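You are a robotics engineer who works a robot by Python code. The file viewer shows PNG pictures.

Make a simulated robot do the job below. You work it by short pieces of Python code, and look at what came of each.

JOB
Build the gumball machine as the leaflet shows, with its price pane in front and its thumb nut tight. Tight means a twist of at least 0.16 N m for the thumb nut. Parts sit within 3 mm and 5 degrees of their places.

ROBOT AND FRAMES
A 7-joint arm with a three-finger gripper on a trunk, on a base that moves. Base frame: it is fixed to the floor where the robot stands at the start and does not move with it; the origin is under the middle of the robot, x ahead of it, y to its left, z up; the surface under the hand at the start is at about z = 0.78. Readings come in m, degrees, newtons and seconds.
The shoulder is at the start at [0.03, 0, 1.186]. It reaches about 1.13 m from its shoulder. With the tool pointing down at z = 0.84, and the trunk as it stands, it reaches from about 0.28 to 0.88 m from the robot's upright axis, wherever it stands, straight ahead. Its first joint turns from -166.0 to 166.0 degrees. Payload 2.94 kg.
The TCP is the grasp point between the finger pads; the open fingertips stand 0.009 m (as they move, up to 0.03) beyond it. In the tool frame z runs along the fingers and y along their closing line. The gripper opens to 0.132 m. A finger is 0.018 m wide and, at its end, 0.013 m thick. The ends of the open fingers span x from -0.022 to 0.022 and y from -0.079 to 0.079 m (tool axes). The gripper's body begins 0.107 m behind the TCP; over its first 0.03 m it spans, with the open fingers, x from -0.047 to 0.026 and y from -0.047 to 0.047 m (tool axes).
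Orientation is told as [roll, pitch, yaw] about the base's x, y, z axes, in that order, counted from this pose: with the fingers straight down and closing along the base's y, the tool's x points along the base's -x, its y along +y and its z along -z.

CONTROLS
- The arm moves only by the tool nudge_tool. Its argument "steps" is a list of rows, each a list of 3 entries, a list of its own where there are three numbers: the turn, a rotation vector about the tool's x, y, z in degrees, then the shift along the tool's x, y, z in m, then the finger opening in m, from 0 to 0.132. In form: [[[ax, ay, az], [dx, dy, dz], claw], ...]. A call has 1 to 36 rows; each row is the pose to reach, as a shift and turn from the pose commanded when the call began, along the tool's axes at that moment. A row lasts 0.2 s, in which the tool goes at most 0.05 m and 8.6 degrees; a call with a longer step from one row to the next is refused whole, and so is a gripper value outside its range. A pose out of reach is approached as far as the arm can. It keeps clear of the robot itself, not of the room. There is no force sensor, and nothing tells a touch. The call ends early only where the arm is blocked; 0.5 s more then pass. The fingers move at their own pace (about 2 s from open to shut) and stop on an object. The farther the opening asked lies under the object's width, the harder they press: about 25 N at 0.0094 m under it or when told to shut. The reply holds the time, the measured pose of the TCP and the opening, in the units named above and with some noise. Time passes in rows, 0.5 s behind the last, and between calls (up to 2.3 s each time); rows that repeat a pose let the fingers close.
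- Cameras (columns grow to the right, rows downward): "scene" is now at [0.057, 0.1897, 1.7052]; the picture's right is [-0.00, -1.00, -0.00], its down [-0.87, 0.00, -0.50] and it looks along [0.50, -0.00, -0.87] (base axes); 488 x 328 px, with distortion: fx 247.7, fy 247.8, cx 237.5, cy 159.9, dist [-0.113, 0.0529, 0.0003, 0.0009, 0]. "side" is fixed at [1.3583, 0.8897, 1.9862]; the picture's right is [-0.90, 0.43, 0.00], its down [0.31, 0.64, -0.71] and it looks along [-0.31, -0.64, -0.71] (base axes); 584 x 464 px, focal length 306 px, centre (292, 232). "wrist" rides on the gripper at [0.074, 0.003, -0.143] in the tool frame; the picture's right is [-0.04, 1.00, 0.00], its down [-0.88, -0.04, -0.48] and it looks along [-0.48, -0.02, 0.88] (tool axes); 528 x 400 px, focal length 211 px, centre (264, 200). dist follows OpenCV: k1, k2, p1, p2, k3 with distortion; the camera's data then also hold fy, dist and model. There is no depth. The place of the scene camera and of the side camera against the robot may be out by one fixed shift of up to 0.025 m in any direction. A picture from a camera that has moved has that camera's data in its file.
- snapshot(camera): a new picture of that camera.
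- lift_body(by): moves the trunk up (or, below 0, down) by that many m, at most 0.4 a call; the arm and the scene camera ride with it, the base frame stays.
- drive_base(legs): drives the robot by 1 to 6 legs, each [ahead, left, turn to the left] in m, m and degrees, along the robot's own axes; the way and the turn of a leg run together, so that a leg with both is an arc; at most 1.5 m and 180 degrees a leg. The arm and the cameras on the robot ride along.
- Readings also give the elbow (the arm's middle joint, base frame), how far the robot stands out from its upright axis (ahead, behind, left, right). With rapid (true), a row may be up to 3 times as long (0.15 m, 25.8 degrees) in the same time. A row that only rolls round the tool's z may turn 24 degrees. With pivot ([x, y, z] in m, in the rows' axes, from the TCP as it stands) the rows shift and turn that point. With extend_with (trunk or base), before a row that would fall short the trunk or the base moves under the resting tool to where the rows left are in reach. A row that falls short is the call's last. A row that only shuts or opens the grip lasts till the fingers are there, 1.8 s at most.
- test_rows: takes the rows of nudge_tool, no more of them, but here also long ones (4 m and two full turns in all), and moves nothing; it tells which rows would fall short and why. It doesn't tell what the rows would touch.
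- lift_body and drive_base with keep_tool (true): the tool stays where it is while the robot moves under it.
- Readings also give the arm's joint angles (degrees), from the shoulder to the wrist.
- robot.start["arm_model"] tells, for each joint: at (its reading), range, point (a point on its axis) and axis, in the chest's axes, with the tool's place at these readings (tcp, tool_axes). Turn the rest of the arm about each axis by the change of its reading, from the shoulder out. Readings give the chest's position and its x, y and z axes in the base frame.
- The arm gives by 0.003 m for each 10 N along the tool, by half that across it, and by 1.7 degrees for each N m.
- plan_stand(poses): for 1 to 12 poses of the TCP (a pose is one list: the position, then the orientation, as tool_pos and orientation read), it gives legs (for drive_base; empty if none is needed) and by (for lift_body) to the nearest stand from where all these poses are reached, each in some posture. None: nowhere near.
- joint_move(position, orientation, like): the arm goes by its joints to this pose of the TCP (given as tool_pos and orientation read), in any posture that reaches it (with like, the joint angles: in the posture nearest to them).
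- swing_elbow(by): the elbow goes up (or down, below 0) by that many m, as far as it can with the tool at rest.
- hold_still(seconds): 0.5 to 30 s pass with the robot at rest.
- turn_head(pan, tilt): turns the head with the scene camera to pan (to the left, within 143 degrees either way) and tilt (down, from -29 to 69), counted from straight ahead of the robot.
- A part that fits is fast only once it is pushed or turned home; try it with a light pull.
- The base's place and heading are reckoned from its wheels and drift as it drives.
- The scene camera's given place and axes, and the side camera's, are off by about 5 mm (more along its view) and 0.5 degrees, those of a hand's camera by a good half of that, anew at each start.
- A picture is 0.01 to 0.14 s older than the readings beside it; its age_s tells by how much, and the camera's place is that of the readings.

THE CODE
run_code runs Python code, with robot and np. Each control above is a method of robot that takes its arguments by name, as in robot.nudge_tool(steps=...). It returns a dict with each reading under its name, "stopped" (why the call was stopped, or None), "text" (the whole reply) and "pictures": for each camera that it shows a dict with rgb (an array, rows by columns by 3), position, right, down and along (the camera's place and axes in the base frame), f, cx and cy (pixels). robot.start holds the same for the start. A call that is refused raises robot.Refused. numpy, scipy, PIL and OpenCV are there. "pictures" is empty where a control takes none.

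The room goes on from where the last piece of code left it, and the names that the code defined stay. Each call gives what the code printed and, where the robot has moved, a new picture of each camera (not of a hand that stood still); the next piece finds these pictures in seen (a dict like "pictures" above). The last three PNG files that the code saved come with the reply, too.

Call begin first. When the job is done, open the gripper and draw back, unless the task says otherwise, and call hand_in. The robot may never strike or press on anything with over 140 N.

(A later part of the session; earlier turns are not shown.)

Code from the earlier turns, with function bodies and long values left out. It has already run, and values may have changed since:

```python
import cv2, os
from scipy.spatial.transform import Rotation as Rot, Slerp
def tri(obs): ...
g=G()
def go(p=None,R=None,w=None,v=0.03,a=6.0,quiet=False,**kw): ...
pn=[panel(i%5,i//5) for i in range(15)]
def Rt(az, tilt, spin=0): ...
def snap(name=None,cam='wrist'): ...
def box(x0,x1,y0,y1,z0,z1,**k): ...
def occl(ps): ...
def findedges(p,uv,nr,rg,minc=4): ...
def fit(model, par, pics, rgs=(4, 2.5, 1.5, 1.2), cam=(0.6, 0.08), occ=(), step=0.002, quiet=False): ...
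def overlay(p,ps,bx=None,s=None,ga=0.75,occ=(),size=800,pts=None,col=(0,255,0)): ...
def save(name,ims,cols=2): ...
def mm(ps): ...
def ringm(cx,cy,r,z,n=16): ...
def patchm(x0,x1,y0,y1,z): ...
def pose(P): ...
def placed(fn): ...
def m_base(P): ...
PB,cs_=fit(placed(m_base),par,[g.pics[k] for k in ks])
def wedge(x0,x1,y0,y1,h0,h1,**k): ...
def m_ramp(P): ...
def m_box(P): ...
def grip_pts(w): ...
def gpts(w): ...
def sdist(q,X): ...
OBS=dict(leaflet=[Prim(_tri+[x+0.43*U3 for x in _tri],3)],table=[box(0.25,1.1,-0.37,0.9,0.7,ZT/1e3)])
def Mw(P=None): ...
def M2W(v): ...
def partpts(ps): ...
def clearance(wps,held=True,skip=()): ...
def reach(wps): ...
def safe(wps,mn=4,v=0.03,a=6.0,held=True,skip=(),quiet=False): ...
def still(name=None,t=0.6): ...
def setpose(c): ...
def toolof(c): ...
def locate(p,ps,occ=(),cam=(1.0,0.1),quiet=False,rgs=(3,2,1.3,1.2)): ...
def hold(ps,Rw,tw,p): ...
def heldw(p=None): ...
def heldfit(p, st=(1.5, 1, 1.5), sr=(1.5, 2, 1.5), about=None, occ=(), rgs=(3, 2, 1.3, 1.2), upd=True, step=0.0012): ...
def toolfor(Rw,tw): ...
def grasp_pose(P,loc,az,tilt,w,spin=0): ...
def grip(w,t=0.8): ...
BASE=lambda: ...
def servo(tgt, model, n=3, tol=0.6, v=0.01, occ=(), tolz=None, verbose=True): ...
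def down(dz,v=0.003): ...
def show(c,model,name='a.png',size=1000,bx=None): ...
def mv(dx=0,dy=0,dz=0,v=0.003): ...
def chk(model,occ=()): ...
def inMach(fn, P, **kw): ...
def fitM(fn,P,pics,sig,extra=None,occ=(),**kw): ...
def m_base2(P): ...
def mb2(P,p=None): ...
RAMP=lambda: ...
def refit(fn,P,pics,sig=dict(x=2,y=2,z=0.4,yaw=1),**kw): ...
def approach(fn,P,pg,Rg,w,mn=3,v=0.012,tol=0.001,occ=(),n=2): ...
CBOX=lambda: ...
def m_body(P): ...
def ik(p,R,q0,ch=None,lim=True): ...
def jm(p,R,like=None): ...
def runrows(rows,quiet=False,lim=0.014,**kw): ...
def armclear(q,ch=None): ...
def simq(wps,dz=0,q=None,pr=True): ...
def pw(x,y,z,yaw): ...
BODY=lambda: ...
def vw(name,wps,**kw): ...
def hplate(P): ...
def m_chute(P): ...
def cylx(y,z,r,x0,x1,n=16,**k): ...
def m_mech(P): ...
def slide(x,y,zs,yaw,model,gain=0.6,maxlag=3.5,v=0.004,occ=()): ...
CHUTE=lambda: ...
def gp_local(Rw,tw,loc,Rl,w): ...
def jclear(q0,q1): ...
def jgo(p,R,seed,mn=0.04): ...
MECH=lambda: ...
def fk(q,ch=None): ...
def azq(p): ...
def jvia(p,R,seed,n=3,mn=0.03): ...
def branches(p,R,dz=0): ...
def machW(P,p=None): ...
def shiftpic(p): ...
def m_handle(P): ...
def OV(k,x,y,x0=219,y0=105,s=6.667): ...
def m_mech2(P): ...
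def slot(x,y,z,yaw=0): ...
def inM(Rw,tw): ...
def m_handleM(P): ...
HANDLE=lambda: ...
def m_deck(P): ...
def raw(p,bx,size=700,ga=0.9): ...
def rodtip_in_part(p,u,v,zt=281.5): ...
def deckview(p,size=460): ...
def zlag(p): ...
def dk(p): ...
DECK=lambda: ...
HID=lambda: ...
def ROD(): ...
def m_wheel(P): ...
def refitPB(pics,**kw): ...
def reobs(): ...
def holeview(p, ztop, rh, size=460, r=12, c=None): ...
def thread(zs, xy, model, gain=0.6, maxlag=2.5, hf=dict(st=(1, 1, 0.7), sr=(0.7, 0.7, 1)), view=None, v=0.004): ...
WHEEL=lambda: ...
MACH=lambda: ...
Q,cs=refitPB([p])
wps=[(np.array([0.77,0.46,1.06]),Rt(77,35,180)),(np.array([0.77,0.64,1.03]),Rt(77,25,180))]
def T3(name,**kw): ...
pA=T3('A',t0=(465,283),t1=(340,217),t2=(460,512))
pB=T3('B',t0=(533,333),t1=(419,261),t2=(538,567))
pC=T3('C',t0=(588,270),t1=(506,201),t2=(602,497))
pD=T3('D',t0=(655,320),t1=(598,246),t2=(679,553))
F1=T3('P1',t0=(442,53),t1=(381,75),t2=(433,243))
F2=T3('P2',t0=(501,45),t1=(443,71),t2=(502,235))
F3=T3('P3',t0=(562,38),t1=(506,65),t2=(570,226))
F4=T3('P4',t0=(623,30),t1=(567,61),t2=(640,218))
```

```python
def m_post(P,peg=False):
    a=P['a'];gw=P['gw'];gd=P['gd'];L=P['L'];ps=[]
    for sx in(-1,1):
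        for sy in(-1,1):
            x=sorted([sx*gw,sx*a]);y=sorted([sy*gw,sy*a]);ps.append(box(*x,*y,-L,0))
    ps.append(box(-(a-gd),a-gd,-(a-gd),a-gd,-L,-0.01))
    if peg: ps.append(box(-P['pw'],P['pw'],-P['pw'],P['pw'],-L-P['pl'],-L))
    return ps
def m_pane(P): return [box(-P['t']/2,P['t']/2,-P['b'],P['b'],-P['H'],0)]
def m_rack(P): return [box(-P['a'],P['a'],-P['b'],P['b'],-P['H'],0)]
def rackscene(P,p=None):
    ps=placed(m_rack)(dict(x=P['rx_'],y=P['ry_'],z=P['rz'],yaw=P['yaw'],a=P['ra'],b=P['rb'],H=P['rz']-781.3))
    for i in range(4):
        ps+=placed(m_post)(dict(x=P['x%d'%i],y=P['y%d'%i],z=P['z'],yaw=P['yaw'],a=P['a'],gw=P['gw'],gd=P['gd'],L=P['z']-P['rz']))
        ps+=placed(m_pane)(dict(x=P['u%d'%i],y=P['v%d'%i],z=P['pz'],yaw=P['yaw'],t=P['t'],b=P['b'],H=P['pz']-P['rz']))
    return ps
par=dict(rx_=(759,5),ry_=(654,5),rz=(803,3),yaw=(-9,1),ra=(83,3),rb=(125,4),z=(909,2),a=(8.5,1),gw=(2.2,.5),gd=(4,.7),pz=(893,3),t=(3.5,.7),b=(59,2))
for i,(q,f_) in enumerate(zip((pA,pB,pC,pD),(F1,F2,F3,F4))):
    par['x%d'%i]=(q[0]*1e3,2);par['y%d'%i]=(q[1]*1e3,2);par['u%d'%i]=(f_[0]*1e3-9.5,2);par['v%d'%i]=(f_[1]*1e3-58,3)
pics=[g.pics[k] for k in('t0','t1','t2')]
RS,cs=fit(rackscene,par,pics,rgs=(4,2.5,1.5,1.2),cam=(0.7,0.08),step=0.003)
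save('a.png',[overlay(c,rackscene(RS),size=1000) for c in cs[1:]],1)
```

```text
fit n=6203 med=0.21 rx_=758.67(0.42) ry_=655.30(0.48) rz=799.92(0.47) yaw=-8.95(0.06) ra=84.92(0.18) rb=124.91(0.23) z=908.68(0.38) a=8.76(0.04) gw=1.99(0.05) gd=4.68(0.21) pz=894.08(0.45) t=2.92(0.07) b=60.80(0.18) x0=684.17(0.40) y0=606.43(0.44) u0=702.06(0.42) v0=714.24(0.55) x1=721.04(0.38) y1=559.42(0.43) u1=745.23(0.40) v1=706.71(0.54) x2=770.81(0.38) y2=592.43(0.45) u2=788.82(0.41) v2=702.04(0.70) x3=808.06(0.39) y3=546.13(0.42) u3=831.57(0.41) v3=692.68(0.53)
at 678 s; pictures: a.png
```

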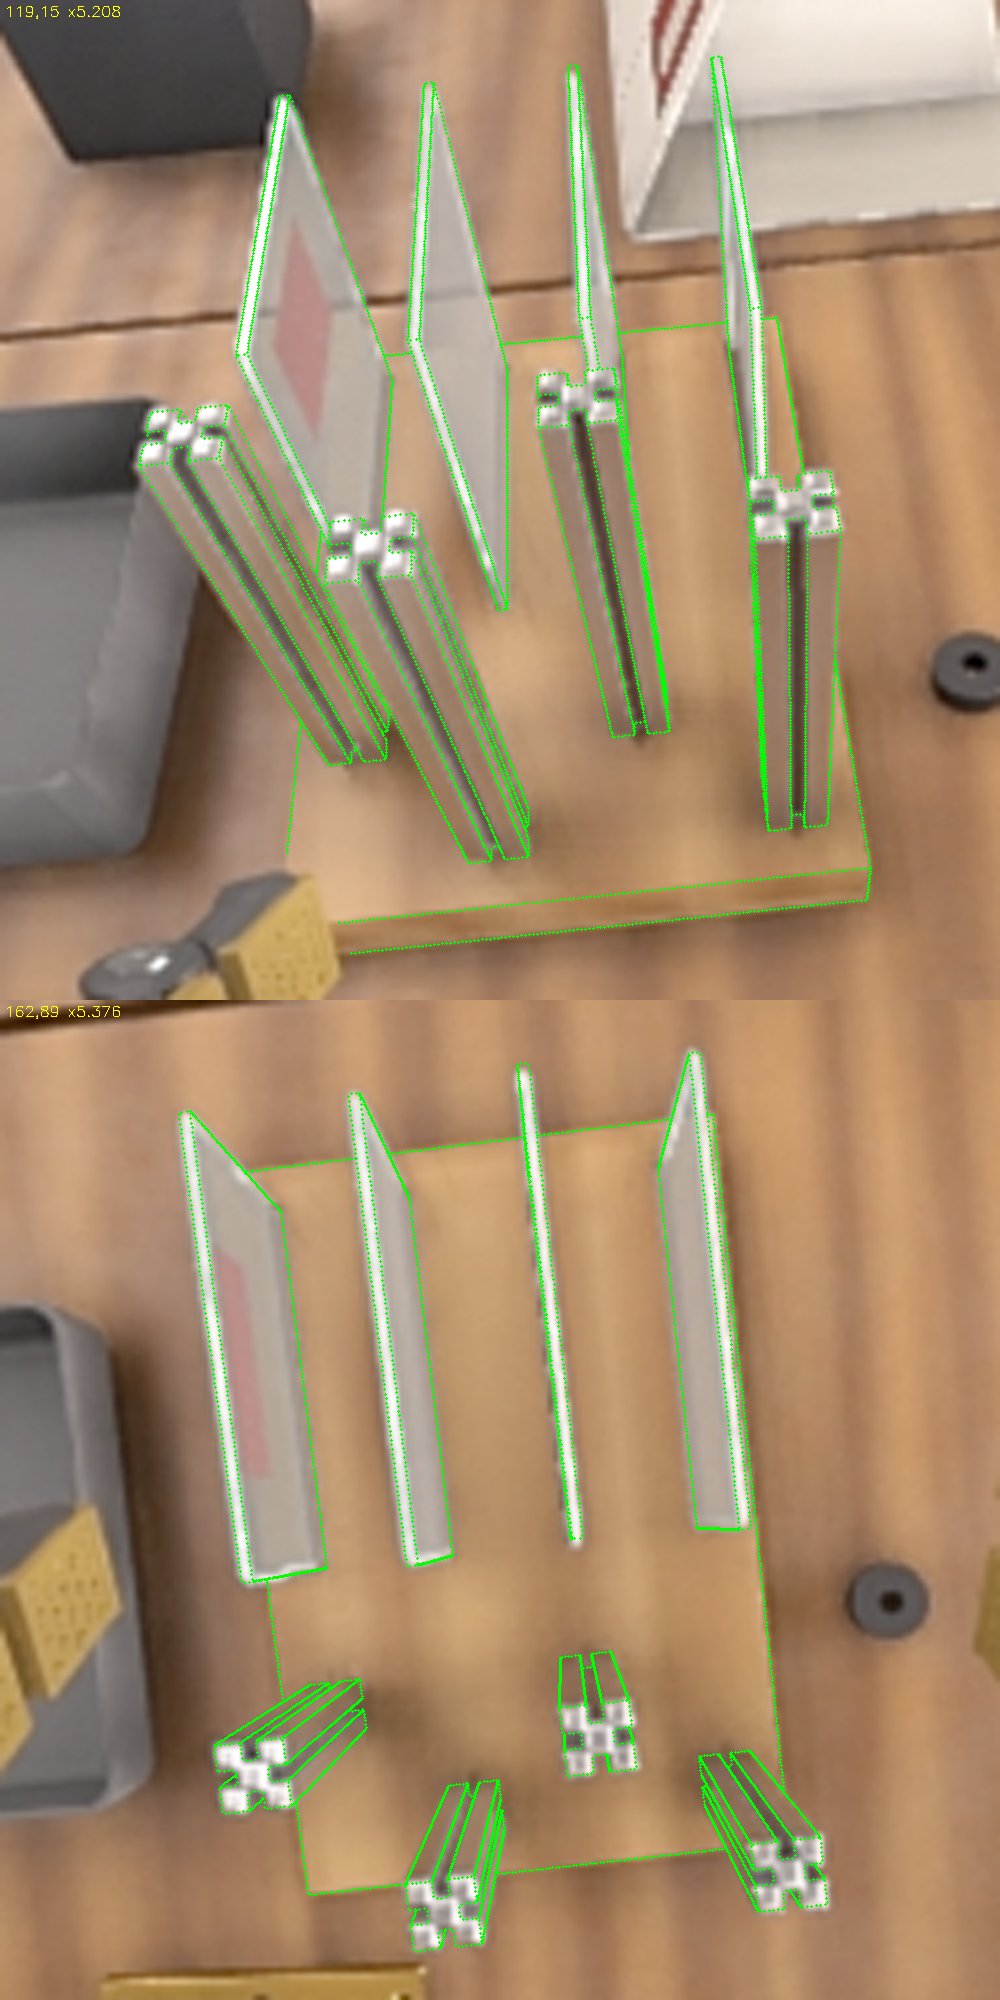

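```python
OBS.pop('rack0')
RK=dict(x=RS['rx_'],y=RS['ry_'],z=799.5,yaw=RS['yaw'],a=85,b=125,H=18.2)
POSTS=[dict(x=RS['x%d'%i],y=RS['y%d'%i],z=908.9,yaw=RS['yaw'],a=8.85,gw=2.05,gd=4.9,L=109.4,pw=4.5,pl=14) for i in range(4)]
PANES=[dict(x=RS['u%d'%i],y=RS['v%d'%i],z=894.1,yaw=RS['yaw'],t=3.0,b=60.9,H=109) for i in range(4)]
OBS['rack']=placed(m_rack)(RK)
def m_postbox(P): return [box(-9,9,-9,9,-P['L'],0)]
for i in range(4): OBS['post%d'%i]=placed(m_postbox)(POSTS[i]);OBS['pane%d'%i]=placed(m_pane)(PANES[i])
def m_bar(P):
    h=P['h'];return [box(-P['a'],P['a'],-P['b'],P['b'],0,h),ringm(0,0,P['cr'],h+.12,12),ringm(0,P['py'],P['er'],h+.12,10),ringm(0,-P['py'],P['er'],h+.12,10)]+[box(-P['a']-P['sl'],-P['a'],y-4,y+4,0,h,use=False) for y in(-9,0,9)]
parB=dict(x=(624.7,3),y=(507,3),z=(781.3,0.4),yaw=(77.5,2),a=(11,2),b=(59,2),h=(9,2),cr=(4.5,.5),py=(52,1),er=(3,.5),sl=(26,0))
PR,cs=fit(placed(m_bar),parB,pics,rgs=(4,2.5,1.5,1.2),cam=(0.7,0.08),occ=OBS['rack'])
save('a.png',[overlay(c,placed(m_bar)(PR),size=700) for c in cs]+[cv2.resize(np.array(pn[8]),(700,700))])
```

```text
fit n=558 med=0.16 x=622.18(0.63) y=506.45(0.55) z=781.68(0.39) yaw=77.07(0.17) a=11.95(0.12) b=59.76(0.33) h=2.45(0.60) cr=4.35(0.30) py=52.44(0.34) er=2.77(0.22)
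at 678 s; pictures: a.png
```

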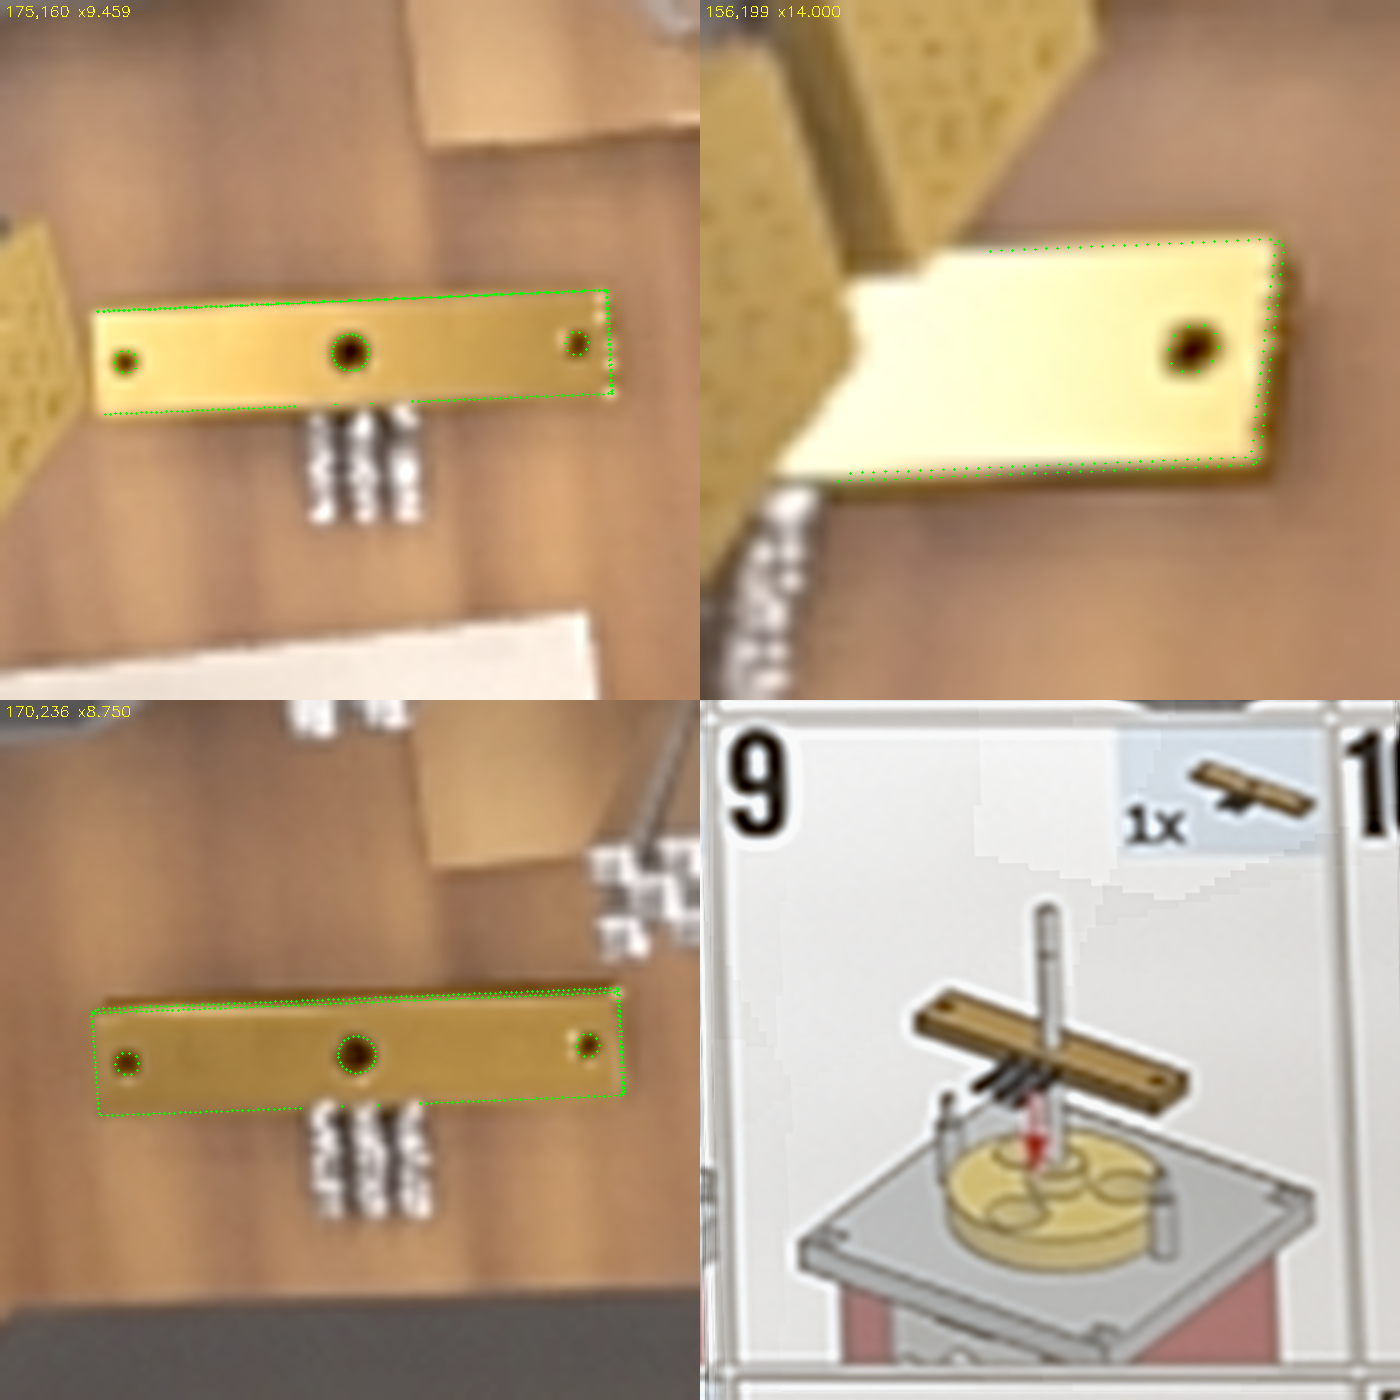

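```python
def m_bar(P):
    h=P['h'];return [box(-P['a'],P['a'],-P['b'],P['b'],-h,0,skip=P.get('sk','bv')),ringm(0,0,P['cr'],.12,12),ringm(0,P['py'],P['er'],.12,10),ringm(0,-P['py'],P['er'],.12,10),box(-P['a']-P['sl'],-P['a'],-14,14,-h,0,use=False)]
parB=dict(x=(624,3),y=(507,3),z=(790,2),yaw=(77.1,1),a=(12,1),b=(59.5,1),h=(9,0),cr=(4.5,.5),py=(52,0.1),er=(3,.5),sl=(28,0))
PR,cs=fit(placed(m_bar),parB,pics,rgs=(4,2.5,1.5,1.2),cam=(0.7,0.08),occ=OBS['rack'])
for off in(27,32):
  for th in(0,6,10,14):
    pg,Rg=grasp_pose(PR,(0,-off,-8+22*np.sin(np.radians(th))),90,th,0.024,180)
    pc_,Rc_,w_=g.pc,g.Rc,g.w;g.pc,g.Rc,g.w=pg+[0,0,0.3],Rg,0.04
    print(off,th,clearance([(pg,Rg,0.04)]));g.pc,g.Rc,g.w=pc_,Rc_,w_
```

```text
fit n=365 med=0.15 x=623.87(0.67) y=506.10(0.56) z=789.83(1.19) yaw=76.99(0.20) a=11.97(0.12) b=59.37(0.34) cr=4.31(0.30) py=51.99(0.10) er=2.75(0.22)
27 0 {'leaflet': np.float64(5.9), 'table': np.float64(-1.2), 'rack': np.float64(3.8), 'post1': np.float64(16.3)}
27 6 {'leaflet': np.float64(11.7), 'table': np.float64(-1.2), 'rack': np.float64(3.5), 'post1': np.float64(16.1)}
27 10 {'leaflet': np.float64(11.9), 'table': np.float64(-1.2), 'rack': np.float64(3.3), 'post1': np.float64(16.2)}
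27 14 {'leaflet': np.float64(11.8), 'table': np.float64(-1.2), 'rack': np.float64(3.4), 'post1': np.float64(16.3)}
32 0 {'leaflet': np.float64(7.0), 'table': np.float64(-1.2), 'rack': np.float64(3.8), 'post1': np.float64(16.4)}
32 6 {'leaflet': np.float64(11.9), 'table': np.float64(-1.2), 'rack': np.float64(3.6), 'post1': np.float64(16.2)}
32 10 {'leaflet': np.float64(11.8), 'table': np.float64(-1.2), 'rack': np.float64(3.7), 'post1': np.float64(16.3)}
32 14 {'leaflet': np.float64(11.9), 'table': np.float64(-1.2), 'rack': np.float64(3.7), 'post1': np.float64(16.1)}
at 678 s; pictures: none, as the robot has not moved
```

```python
def bargrasp(P): return grasp_pose(P,(0,-28,-7.2+22*np.sin(np.radians(8))),90,8,0.024,180)
pg,Rg=bargrasp(PR)
wps=[(np.array([0.72,0.58,1.05]),Rt(130,15,180),0.05),(pg+[0.01,0.015,0.20],Rg,0.037),(pg+[0,0,0.13],Rg)]
simq(wps+[(pg,Rg)]);p=vw('t3',wps,mn=10)
p2=vw('t4',[(pg+[0,0,0.045],Rg)],mn=8,v=0.015)
parB.update({k:(PR[k],parB[k][1]) for k in parB})
PR,cs=fit(placed(m_bar),parB,[p,p2]+pics,rgs=(4,2.5,1.5,1.2),cam=(0.7,0.08),occ=OBS['rack'])
save('a.png',[overlay(c,placed(m_bar)(PR)+OBS['rack'],size=700,bx=(264,200,100)) for c in cs[:2]])
```

```text
[-14.  24.  33.  61.  14.  70.  59.] [695.  98.  -0.]
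[-14.  15.  37.  74.   4.  62.  25.] [687.  90.  -0.]
[-13.  18.  38.  78.   4.  54.  24.] [658.  68.  -0.]
[-13.  31.  38.  77.   5.  42.  22.] [634.  38.  -0.]
t3 [-13.2, 22.1, 28.6, 84.3, 4.4, 51.9, 24.0]
t4 [-13.1, 27.8, 32.0, 82.9, 4.9, 44.2, 23.1]
fit n=677 med=0.17 x=623.85(0.42) y=505.94(0.40) z=789.34(0.83) yaw=77.15(0.12) a=11.86(0.08) b=59.11(0.21) cr=4.37(0.18) py=51.99(0.09) er=2.75(0.15)
at 686 s; pictures: scene, wrist, side, a.png
```

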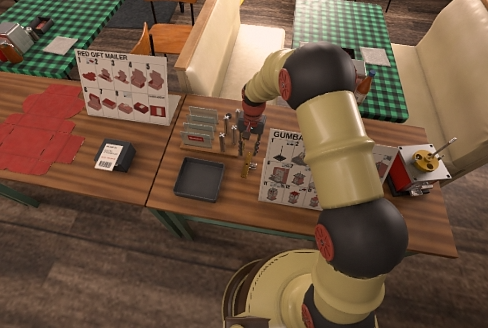

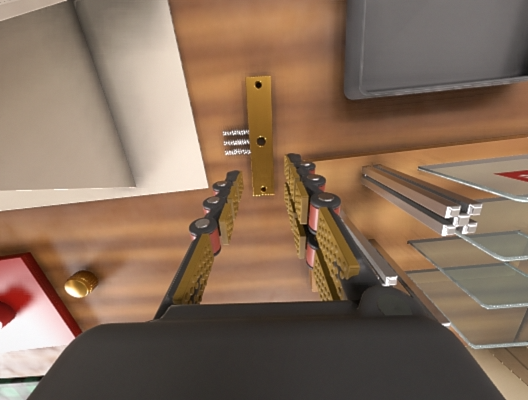

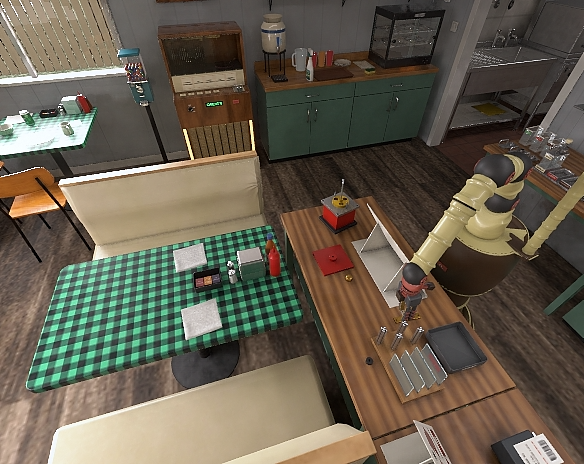

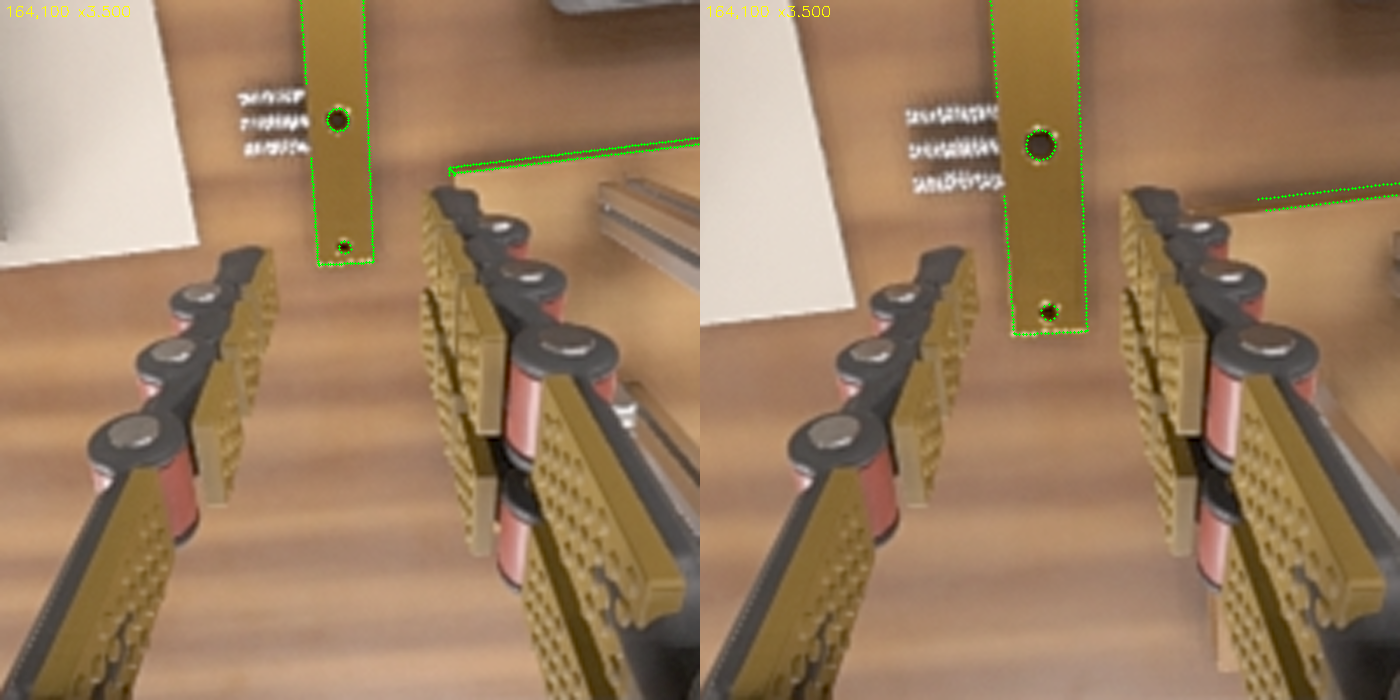

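```python
PR['h']=8;pg,Rg=bargrasp(PR)
OBS['table']=[box(0.25,1.1,-0.37,0.9,0.7,0.779)]
c=approach(m_bar,PR,pg+[0,0,0.015],Rg,0.037,mn=2,n=1,v=0.008)
c=approach(m_bar,PR,pg,Rg,0.037,mn=1.5,tol=0.0007,v=0.004)
save('a.png',[overlay(c,placed(m_bar)(PR)+OBS['rack'],size=900,bx=(264,170,100))])
```

```text
grasp err [ 1.3  1.4 -0.8] reading [ 1.5  0.7 -1.3]
 grasp err [-1.  -0.9 -0.1] reading [-1.6 -0.5 -0.7]
 grasp err [0.1 0.4 1.2] reading [0.3 1.3 0.9]
 grasp err [0.1 0.4 0.3] reading [-0.  -0.5 -0.2]
at 692 s; pictures: scene, wrist, side, a.png
```

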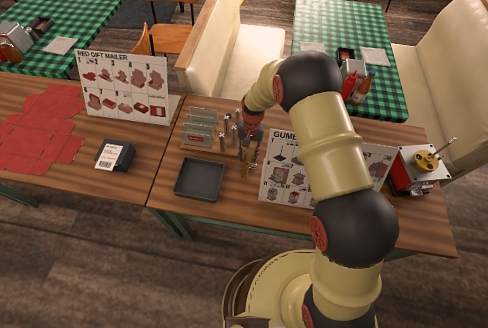

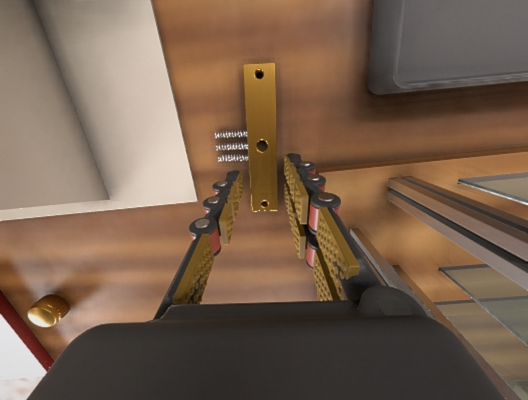

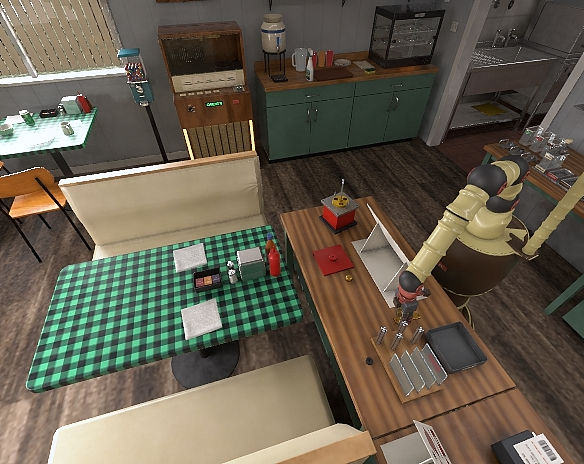

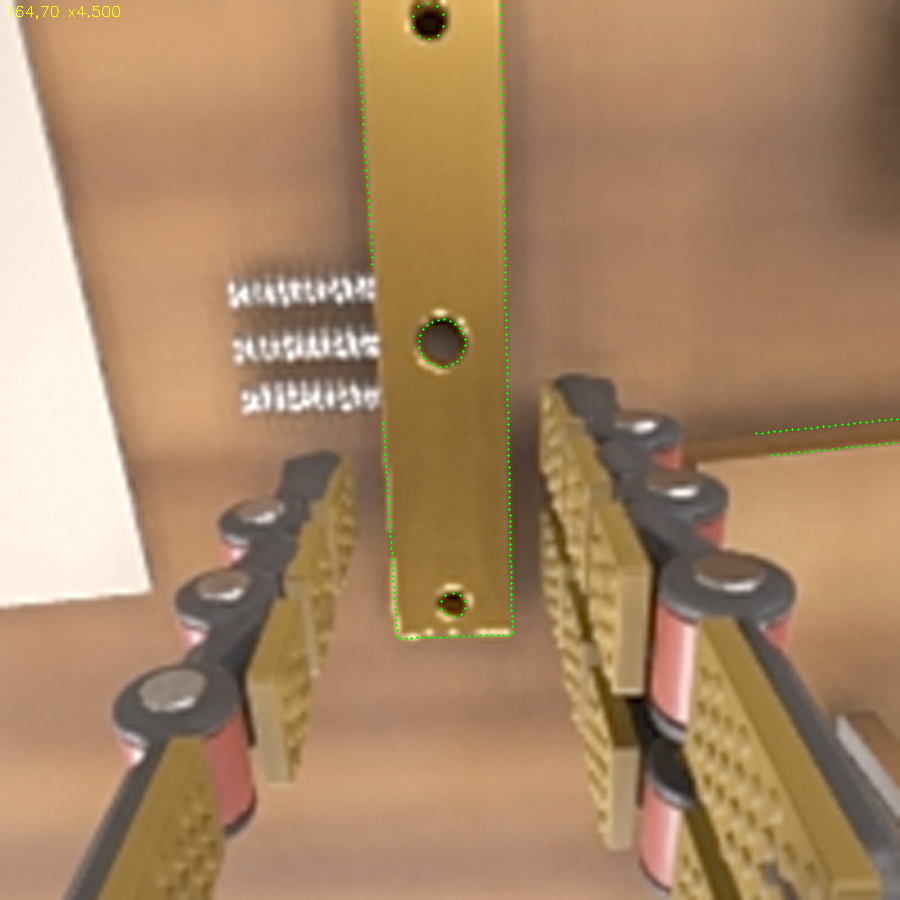

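```python
grip(0.028,0.5);grip(0.012,1.0);p=snap();c=locate(p,placed(m_bar)(PR))
hold(mm(m_bar(PR)),*pose(PR),dict(c,width=p['width']));g.Rpart=np.eye(3)
go(g.pc+[0,0,0.015],v=0.004);p=still(t=1.0);im=heldfit(p,st=(1,0.7,0.7),upd=False)
p=still(t=1.5);im=heldfit(p,st=(1,0.7,0.7))
Rw,tw=heldw(p);print(tw,Rot.from_matrix(Rw).as_euler('xyz',degrees=True),p['width'])
save('a.png',[im])
```

```text
width 0.0275
width 0.0239
fit n=120 med=0.25 
 located: vs reading [1.   0.2  0.93] vs cmd [0.25 0.1  0.52] [-0.03  0.16  0.2 ]
 pos [0.6559 0.4973 0.8296] ori [-0.1, 8.2, -12.7] w 0.0239 err mm [ 0.8 -1.5  0.2] deg [-0.1  0.2  0.2] q [-12.8, 30.7, 33.0, 81.5, 5.4, 42.1, 21.8] stopped: None
fit n=218 med=0.27 x=0.36(0.25) y=-0.26(0.16) z=0.10(0.34) a=-0.15(1.32) b=-0.89(0.63) c=0.28(0.23)
fit n=197 med=0.28 x=0.27(0.26) y=-0.19(0.18) z=0.17(0.34) a=-0.16(1.33) b=-0.70(0.64) c=0.21(0.25)
[0.6241 0.505  0.8032] [-0.6318 -0.1757 76.913 ] 0.0239
at 699 s; pictures: scene, wrist, side, a.png
```

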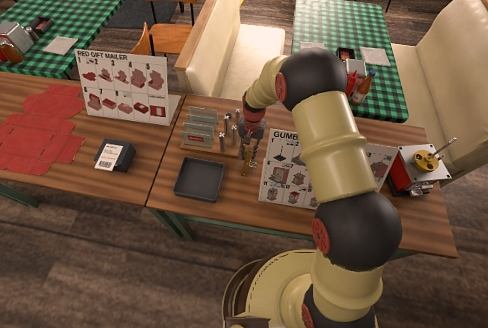

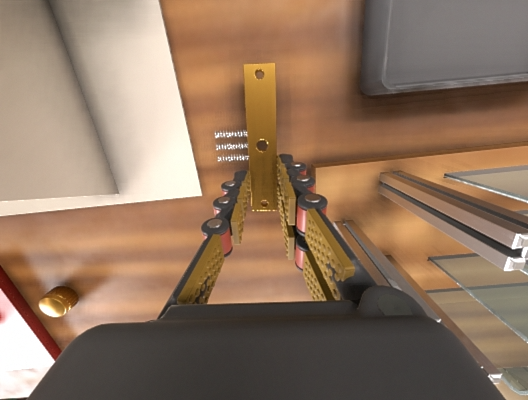

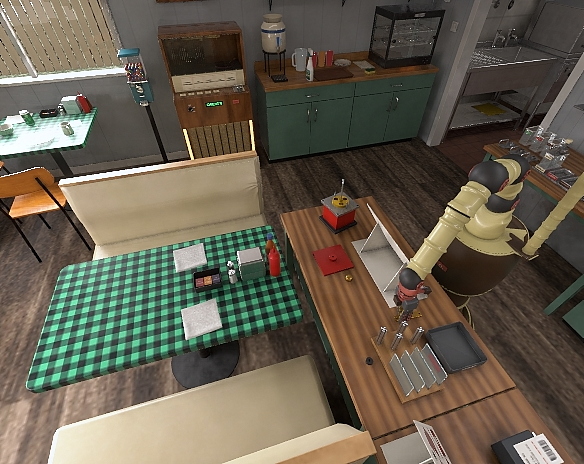

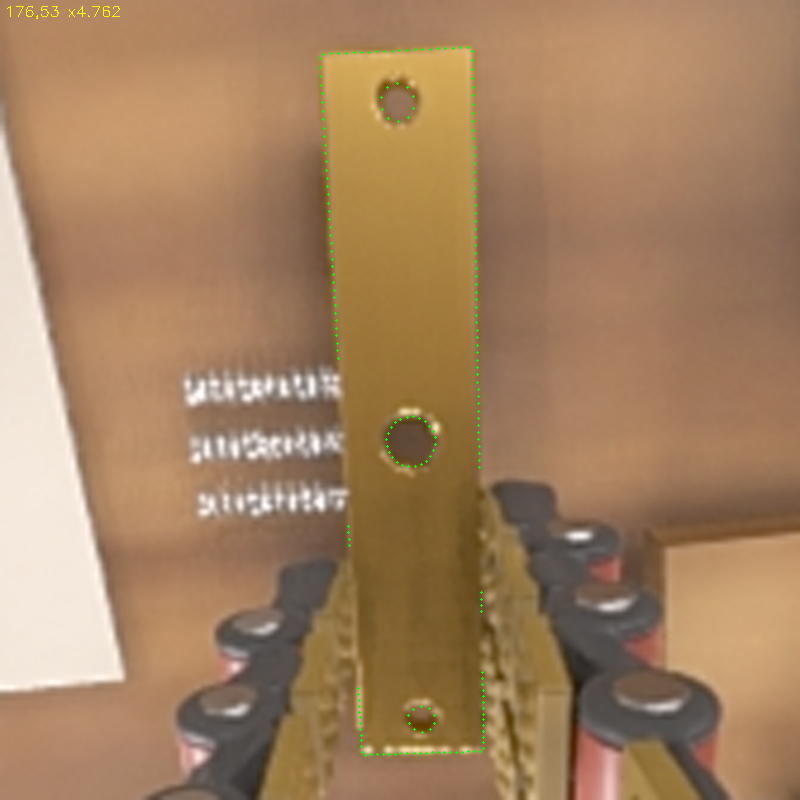

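```python
wps=[(g.pc+[0,0.003,0.15],g.Rc),(g.pc+[0.07,0.02,0.25],g.Rc),(np.array([0.73,0.45,1.17]),g.Rc),(np.array([0.68,0.08,1.17]),Rt(125,8,180)),slot(0,0,335,0.15),slot(0,0,303,0.15)]
simq(wps);p=vw('t5',wps,v=0.025,mn=8)
im=heldfit(p,st=(1,0.7,0.7),sr=(0.5,1,1))
c=chk(MACH)
save('a.png',[show(c,MACH,None,700,(264,150,100)),holeview(c,0,4.5,700)])
```

```text
[-13.  18.  32.  81.   4.  56.  24.] [646.  53.  -0.]
[-13.  22.  30.  63.   4.  73.  25.] [682.  93.  -0.]
[-7. 17. 30. 57.  3. 83. 20.] [689. 131.  -0.]
[27. 16. 34. 54.  4. 84. 28.] [434. 145.  -0.]
[51. 32. 30. 34.  5. 92. 33.] [348. 135.  -0.]
[51. 31. 33. 34.  5. 89. 33.] [319. 177.  -0.]
t5 [50.6, 37.4, 11.5, 55.2, 4.5, 83.1, 32.7]
fit n=231 med=0.26 x=0.60(0.23) y=-0.42(0.11) z=-0.03(0.35) a=-0.03(0.49) b=-0.92(0.54) c=0.05(0.14)
part [ -0.28   1.88 302.92] [-1.09  0.21  0.19] | cmd [ -0.4    0.51 302.65] [-0.92 -0.03  0.1 ] | reading [  0.22   1.7  302.95] w 0.0239
[ -0.28   1.88 302.92] [-1.09  0.21  0.19] cmd [ -0.4    0.51 302.65] 0.0239
at 711 s; pictures: scene, wrist, side, a.png
```

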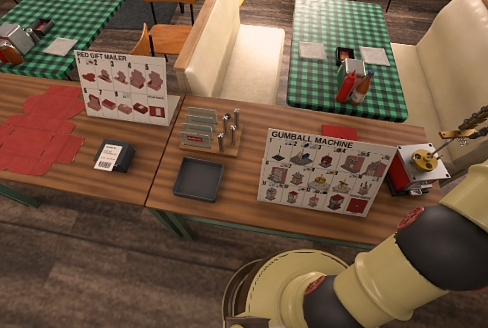

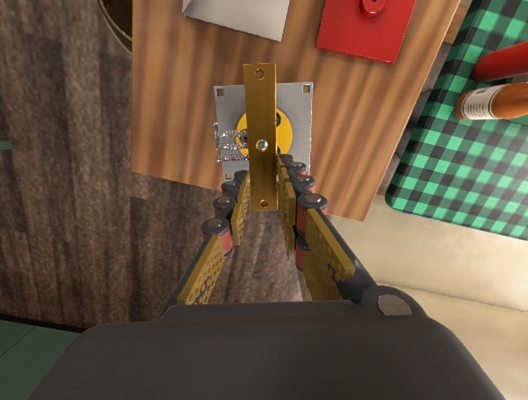

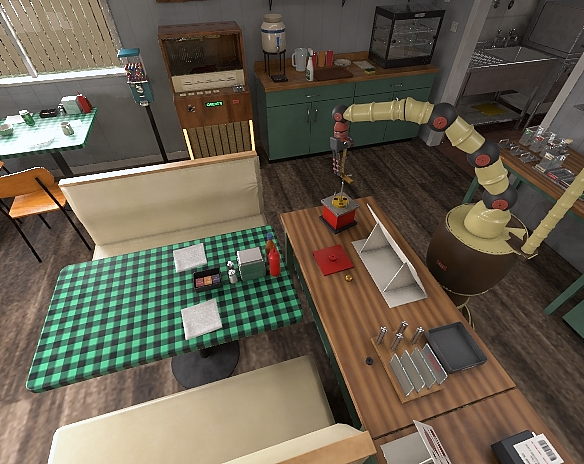

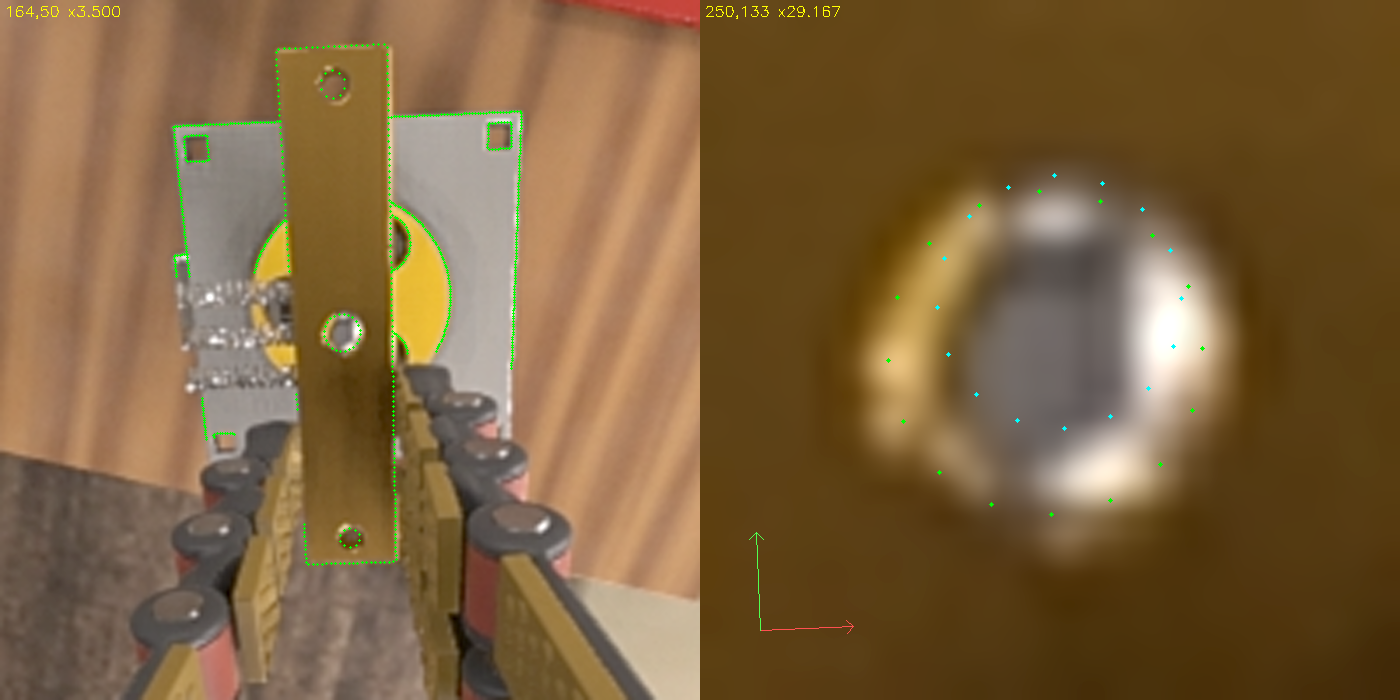

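```python
setpose(c);go(*slot(-0.1,-0.4,296,0.15),v=0.004,quiet=True);c=chk(MACH);ims=[holeview(c,0,4.5)]
for i in range(2):
    pm=inM(*heldw(c))[0];e=np.array([-0.1,-0.4])-pm[:2]
    mv(0.7*e[0],0.7*e[1],-2);c=chk(MACH);ims.append(holeview(c,0,4.5))
heldfit(c,st=(1,0.7,0.7),sr=(0.5,1,1),upd=False)
save('a.png',ims,3)
```

```text
part [  0.45  -1.65 296.73] [-0.1  -0.15  0.22] | cmd [ -0.1  -0.4 296. ] [-0.    0.    0.15] | reading [  1.58  -1.82 297.32] w 0.0239
[  0.45  -1.65 296.73] [-0.1  -0.15  0.22] cmd [ -0.1  -0.4 296. ] 0.0239
part [  0.09  -0.23 294.28] [-0.08 -0.15  0.23] | cmd [ -0.49   0.47 294.  ] [-0.    0.    0.15] | reading [  1.08   0.58 294.59] w 0.0239
[  0.09  -0.23 294.28] [-0.08 -0.15  0.23] cmd [ -0.49   0.47 294.  ] 0.0239
part [  0.47  -0.61 292.07] [-0.09 -0.13  0.23] | cmd [ -0.62   0.36 292.  ] [-0.    0.    0.15] | reading [  1.11  -0.45 292.52] w 0.0239
[  0.47  -0.61 292.07] [-0.09 -0.13  0.23] cmd [ -0.62   0.36 292.  ] 0.0239
fit n=227 med=0.22 x=0.05(0.24) y=-0.04(0.10) z=-0.06(0.34) a=-0.04(0.49) b=-0.20(0.56) c=0.05(0.13)
at 715 s; pictures: scene, wrist, side, a.png
```

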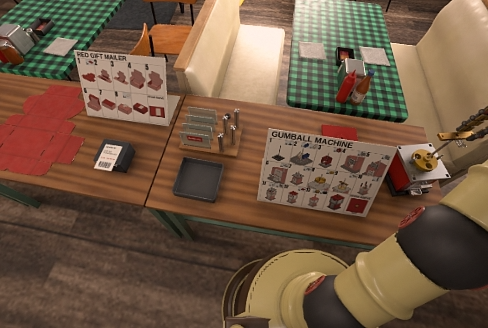

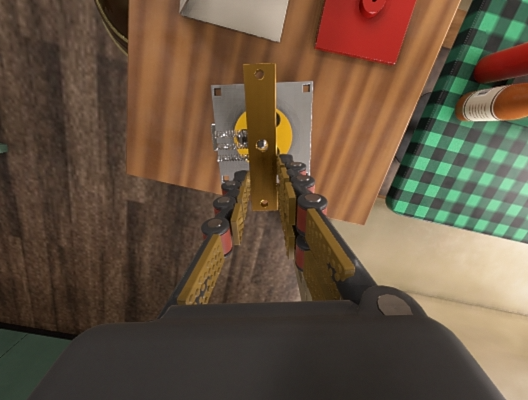

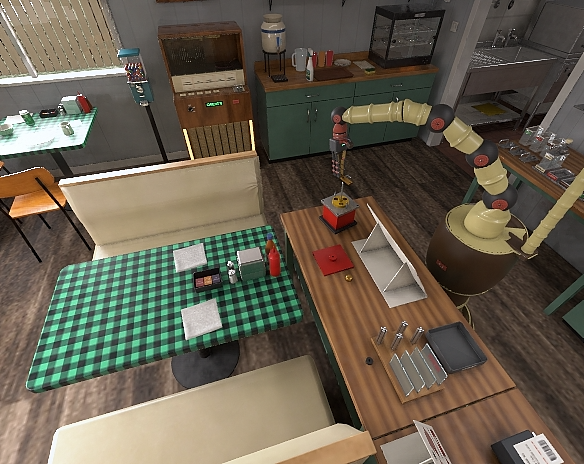

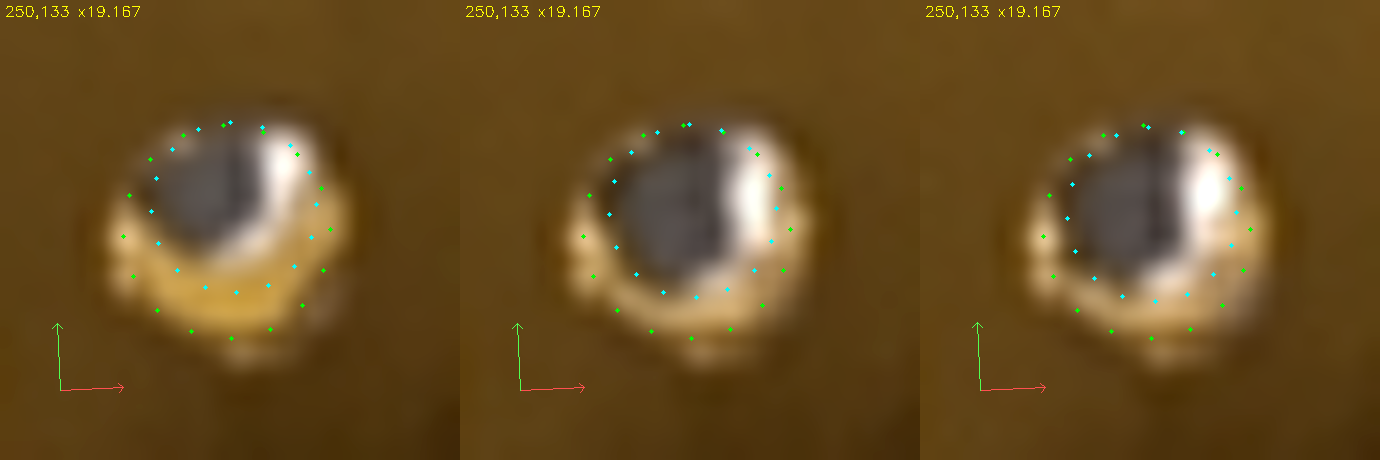

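```python
hf=dict(st=(1,0.7,0.7),sr=(0.5,1.5,1))
ims=thread([-2,-3,-4,-7,-8,-3,-3,-4],(0.0,-0.3),MACH,gain=0.55,maxlag=2.6,hf=hf,view=lambda c:holeview(c,0,4.5,340))
save('a.png',ims,4)
```

```text
fit n=229 med=0.24 x=-0.17(0.26) y=-0.08(0.10) z=0.08(0.35) a=-0.04(0.49) b=0.11(0.61) c=0.06(0.13)
part [  0.07  -0.39 289.17] [-0.09 -0.15  0.23] moved -2.9 of -2.0 | cmd [ -0.88   0.53 290.  ] | read [  0.7   -0.54 289.56] 0.0239
[  0.07  -0.39 289.17] [-0.09 -0.15  0.23] cmd [ -0.88   0.53 290.  ] 0.0239
fit n=226 med=0.23 x=0.02(0.26) y=-0.08(0.11) z=-0.04(0.35) a=-0.04(0.49) b=-0.22(0.60) c=0.05(0.13)
part [ -0.48  -0.81 286.87] [-0.02 -0.1   0.22] moved -2.3 of -3.0 | cmd [ -0.92   0.58 287.  ] | read [  0.34  -1.67 286.72] 0.0239
[ -0.48  -0.81 286.87] [-0.02 -0.1   0.22] cmd [ -0.92   0.58 287.  ] 0.0239
fit n=228 med=0.24 x=0.03(0.25) y=-0.15(0.11) z=-0.04(0.35) a=-0.04(0.49) b=-0.24(0.60) c=0.09(0.13)
part [ -0.72  -0.52 282.59] [-0.06 -0.14  0.14] moved -4.3 of -4.0 | cmd [ -0.65   0.86 283.  ] | read [  0.4   -0.54 282.93] 0.0239
[ -0.72  -0.52 282.59] [-0.06 -0.14  0.14] cmd [ -0.65   0.86 283.  ] 0.0239
fit n=227 med=0.23 x=-0.38(0.28) y=-0.12(0.10) z=0.43(0.36) a=-0.02(0.49) b=-0.17(0.66) c=0.08(0.13)
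part [ -0.22  -0.13 276.45] [-0.08 -0.12  0.22] moved -6.1 of -7.0 | cmd [ -0.26   0.98 276.  ] | read [  1.46   0.13 277.01] 0.0239
[ -0.22  -0.13 276.45] [-0.08 -0.12  0.22] cmd [ -0.26   0.98 276.  ] 0.0239
fit n=227 med=0.20 x=-0.41(0.30) y=-0.16(0.10) z=0.53(0.35) a=-0.02(0.49) b=-0.28(0.70) c=0.08(0.13)
part [ -0.51  -0.32 268.78] [-0.05 -0.22  0.18] moved -7.7 of -8.0 | cmd [ -0.13   0.88 268.  ] | read [ -0.16  -0.69 269.03] 0.0239
[ -0.51  -0.32 268.78] [-0.05 -0.22  0.18] cmd [ -0.13   0.88 268.  ] 0.0239
fit n=227 med=0.19 x=0.31(0.27) y=-0.20(0.10) z=-0.21(0.36) a=-0.04(0.49) b=-0.78(0.61) c=0.10(0.14)
part [  0.23   0.23 267.02] [-0.   -0.11  0.27] moved -1.8 of -3.0 | cmd [  0.15   0.9  265.  ] | read [  0.35   0.5  267.4 ] 0.0239
[  0.23   0.23 267.02] [-0.   -0.11  0.27] cmd [  0.15   0.9  265.  ] 0.0239
fit n=233 med=0.22 x=-0.05(0.28) y=-0.22(0.10) z=0.57(0.35) a=-0.00(0.49) b=0.06(0.66) c=0.04(0.14)
part [  0.32  -0.1  265.64] [ 0.31 -0.07  0.29] moved -1.4 of -3.0 | cmd [  0.02   0.6  262.  ] | read [  1.04  -0.99 265.9 ] 0.0239
[  0.32  -0.1  265.64] [ 0.31 -0.07  0.29] cmd [  0.02   0.6  262.  ] 0.0239
lag
at 724 s; pictures: scene, wrist, side, a.png
```

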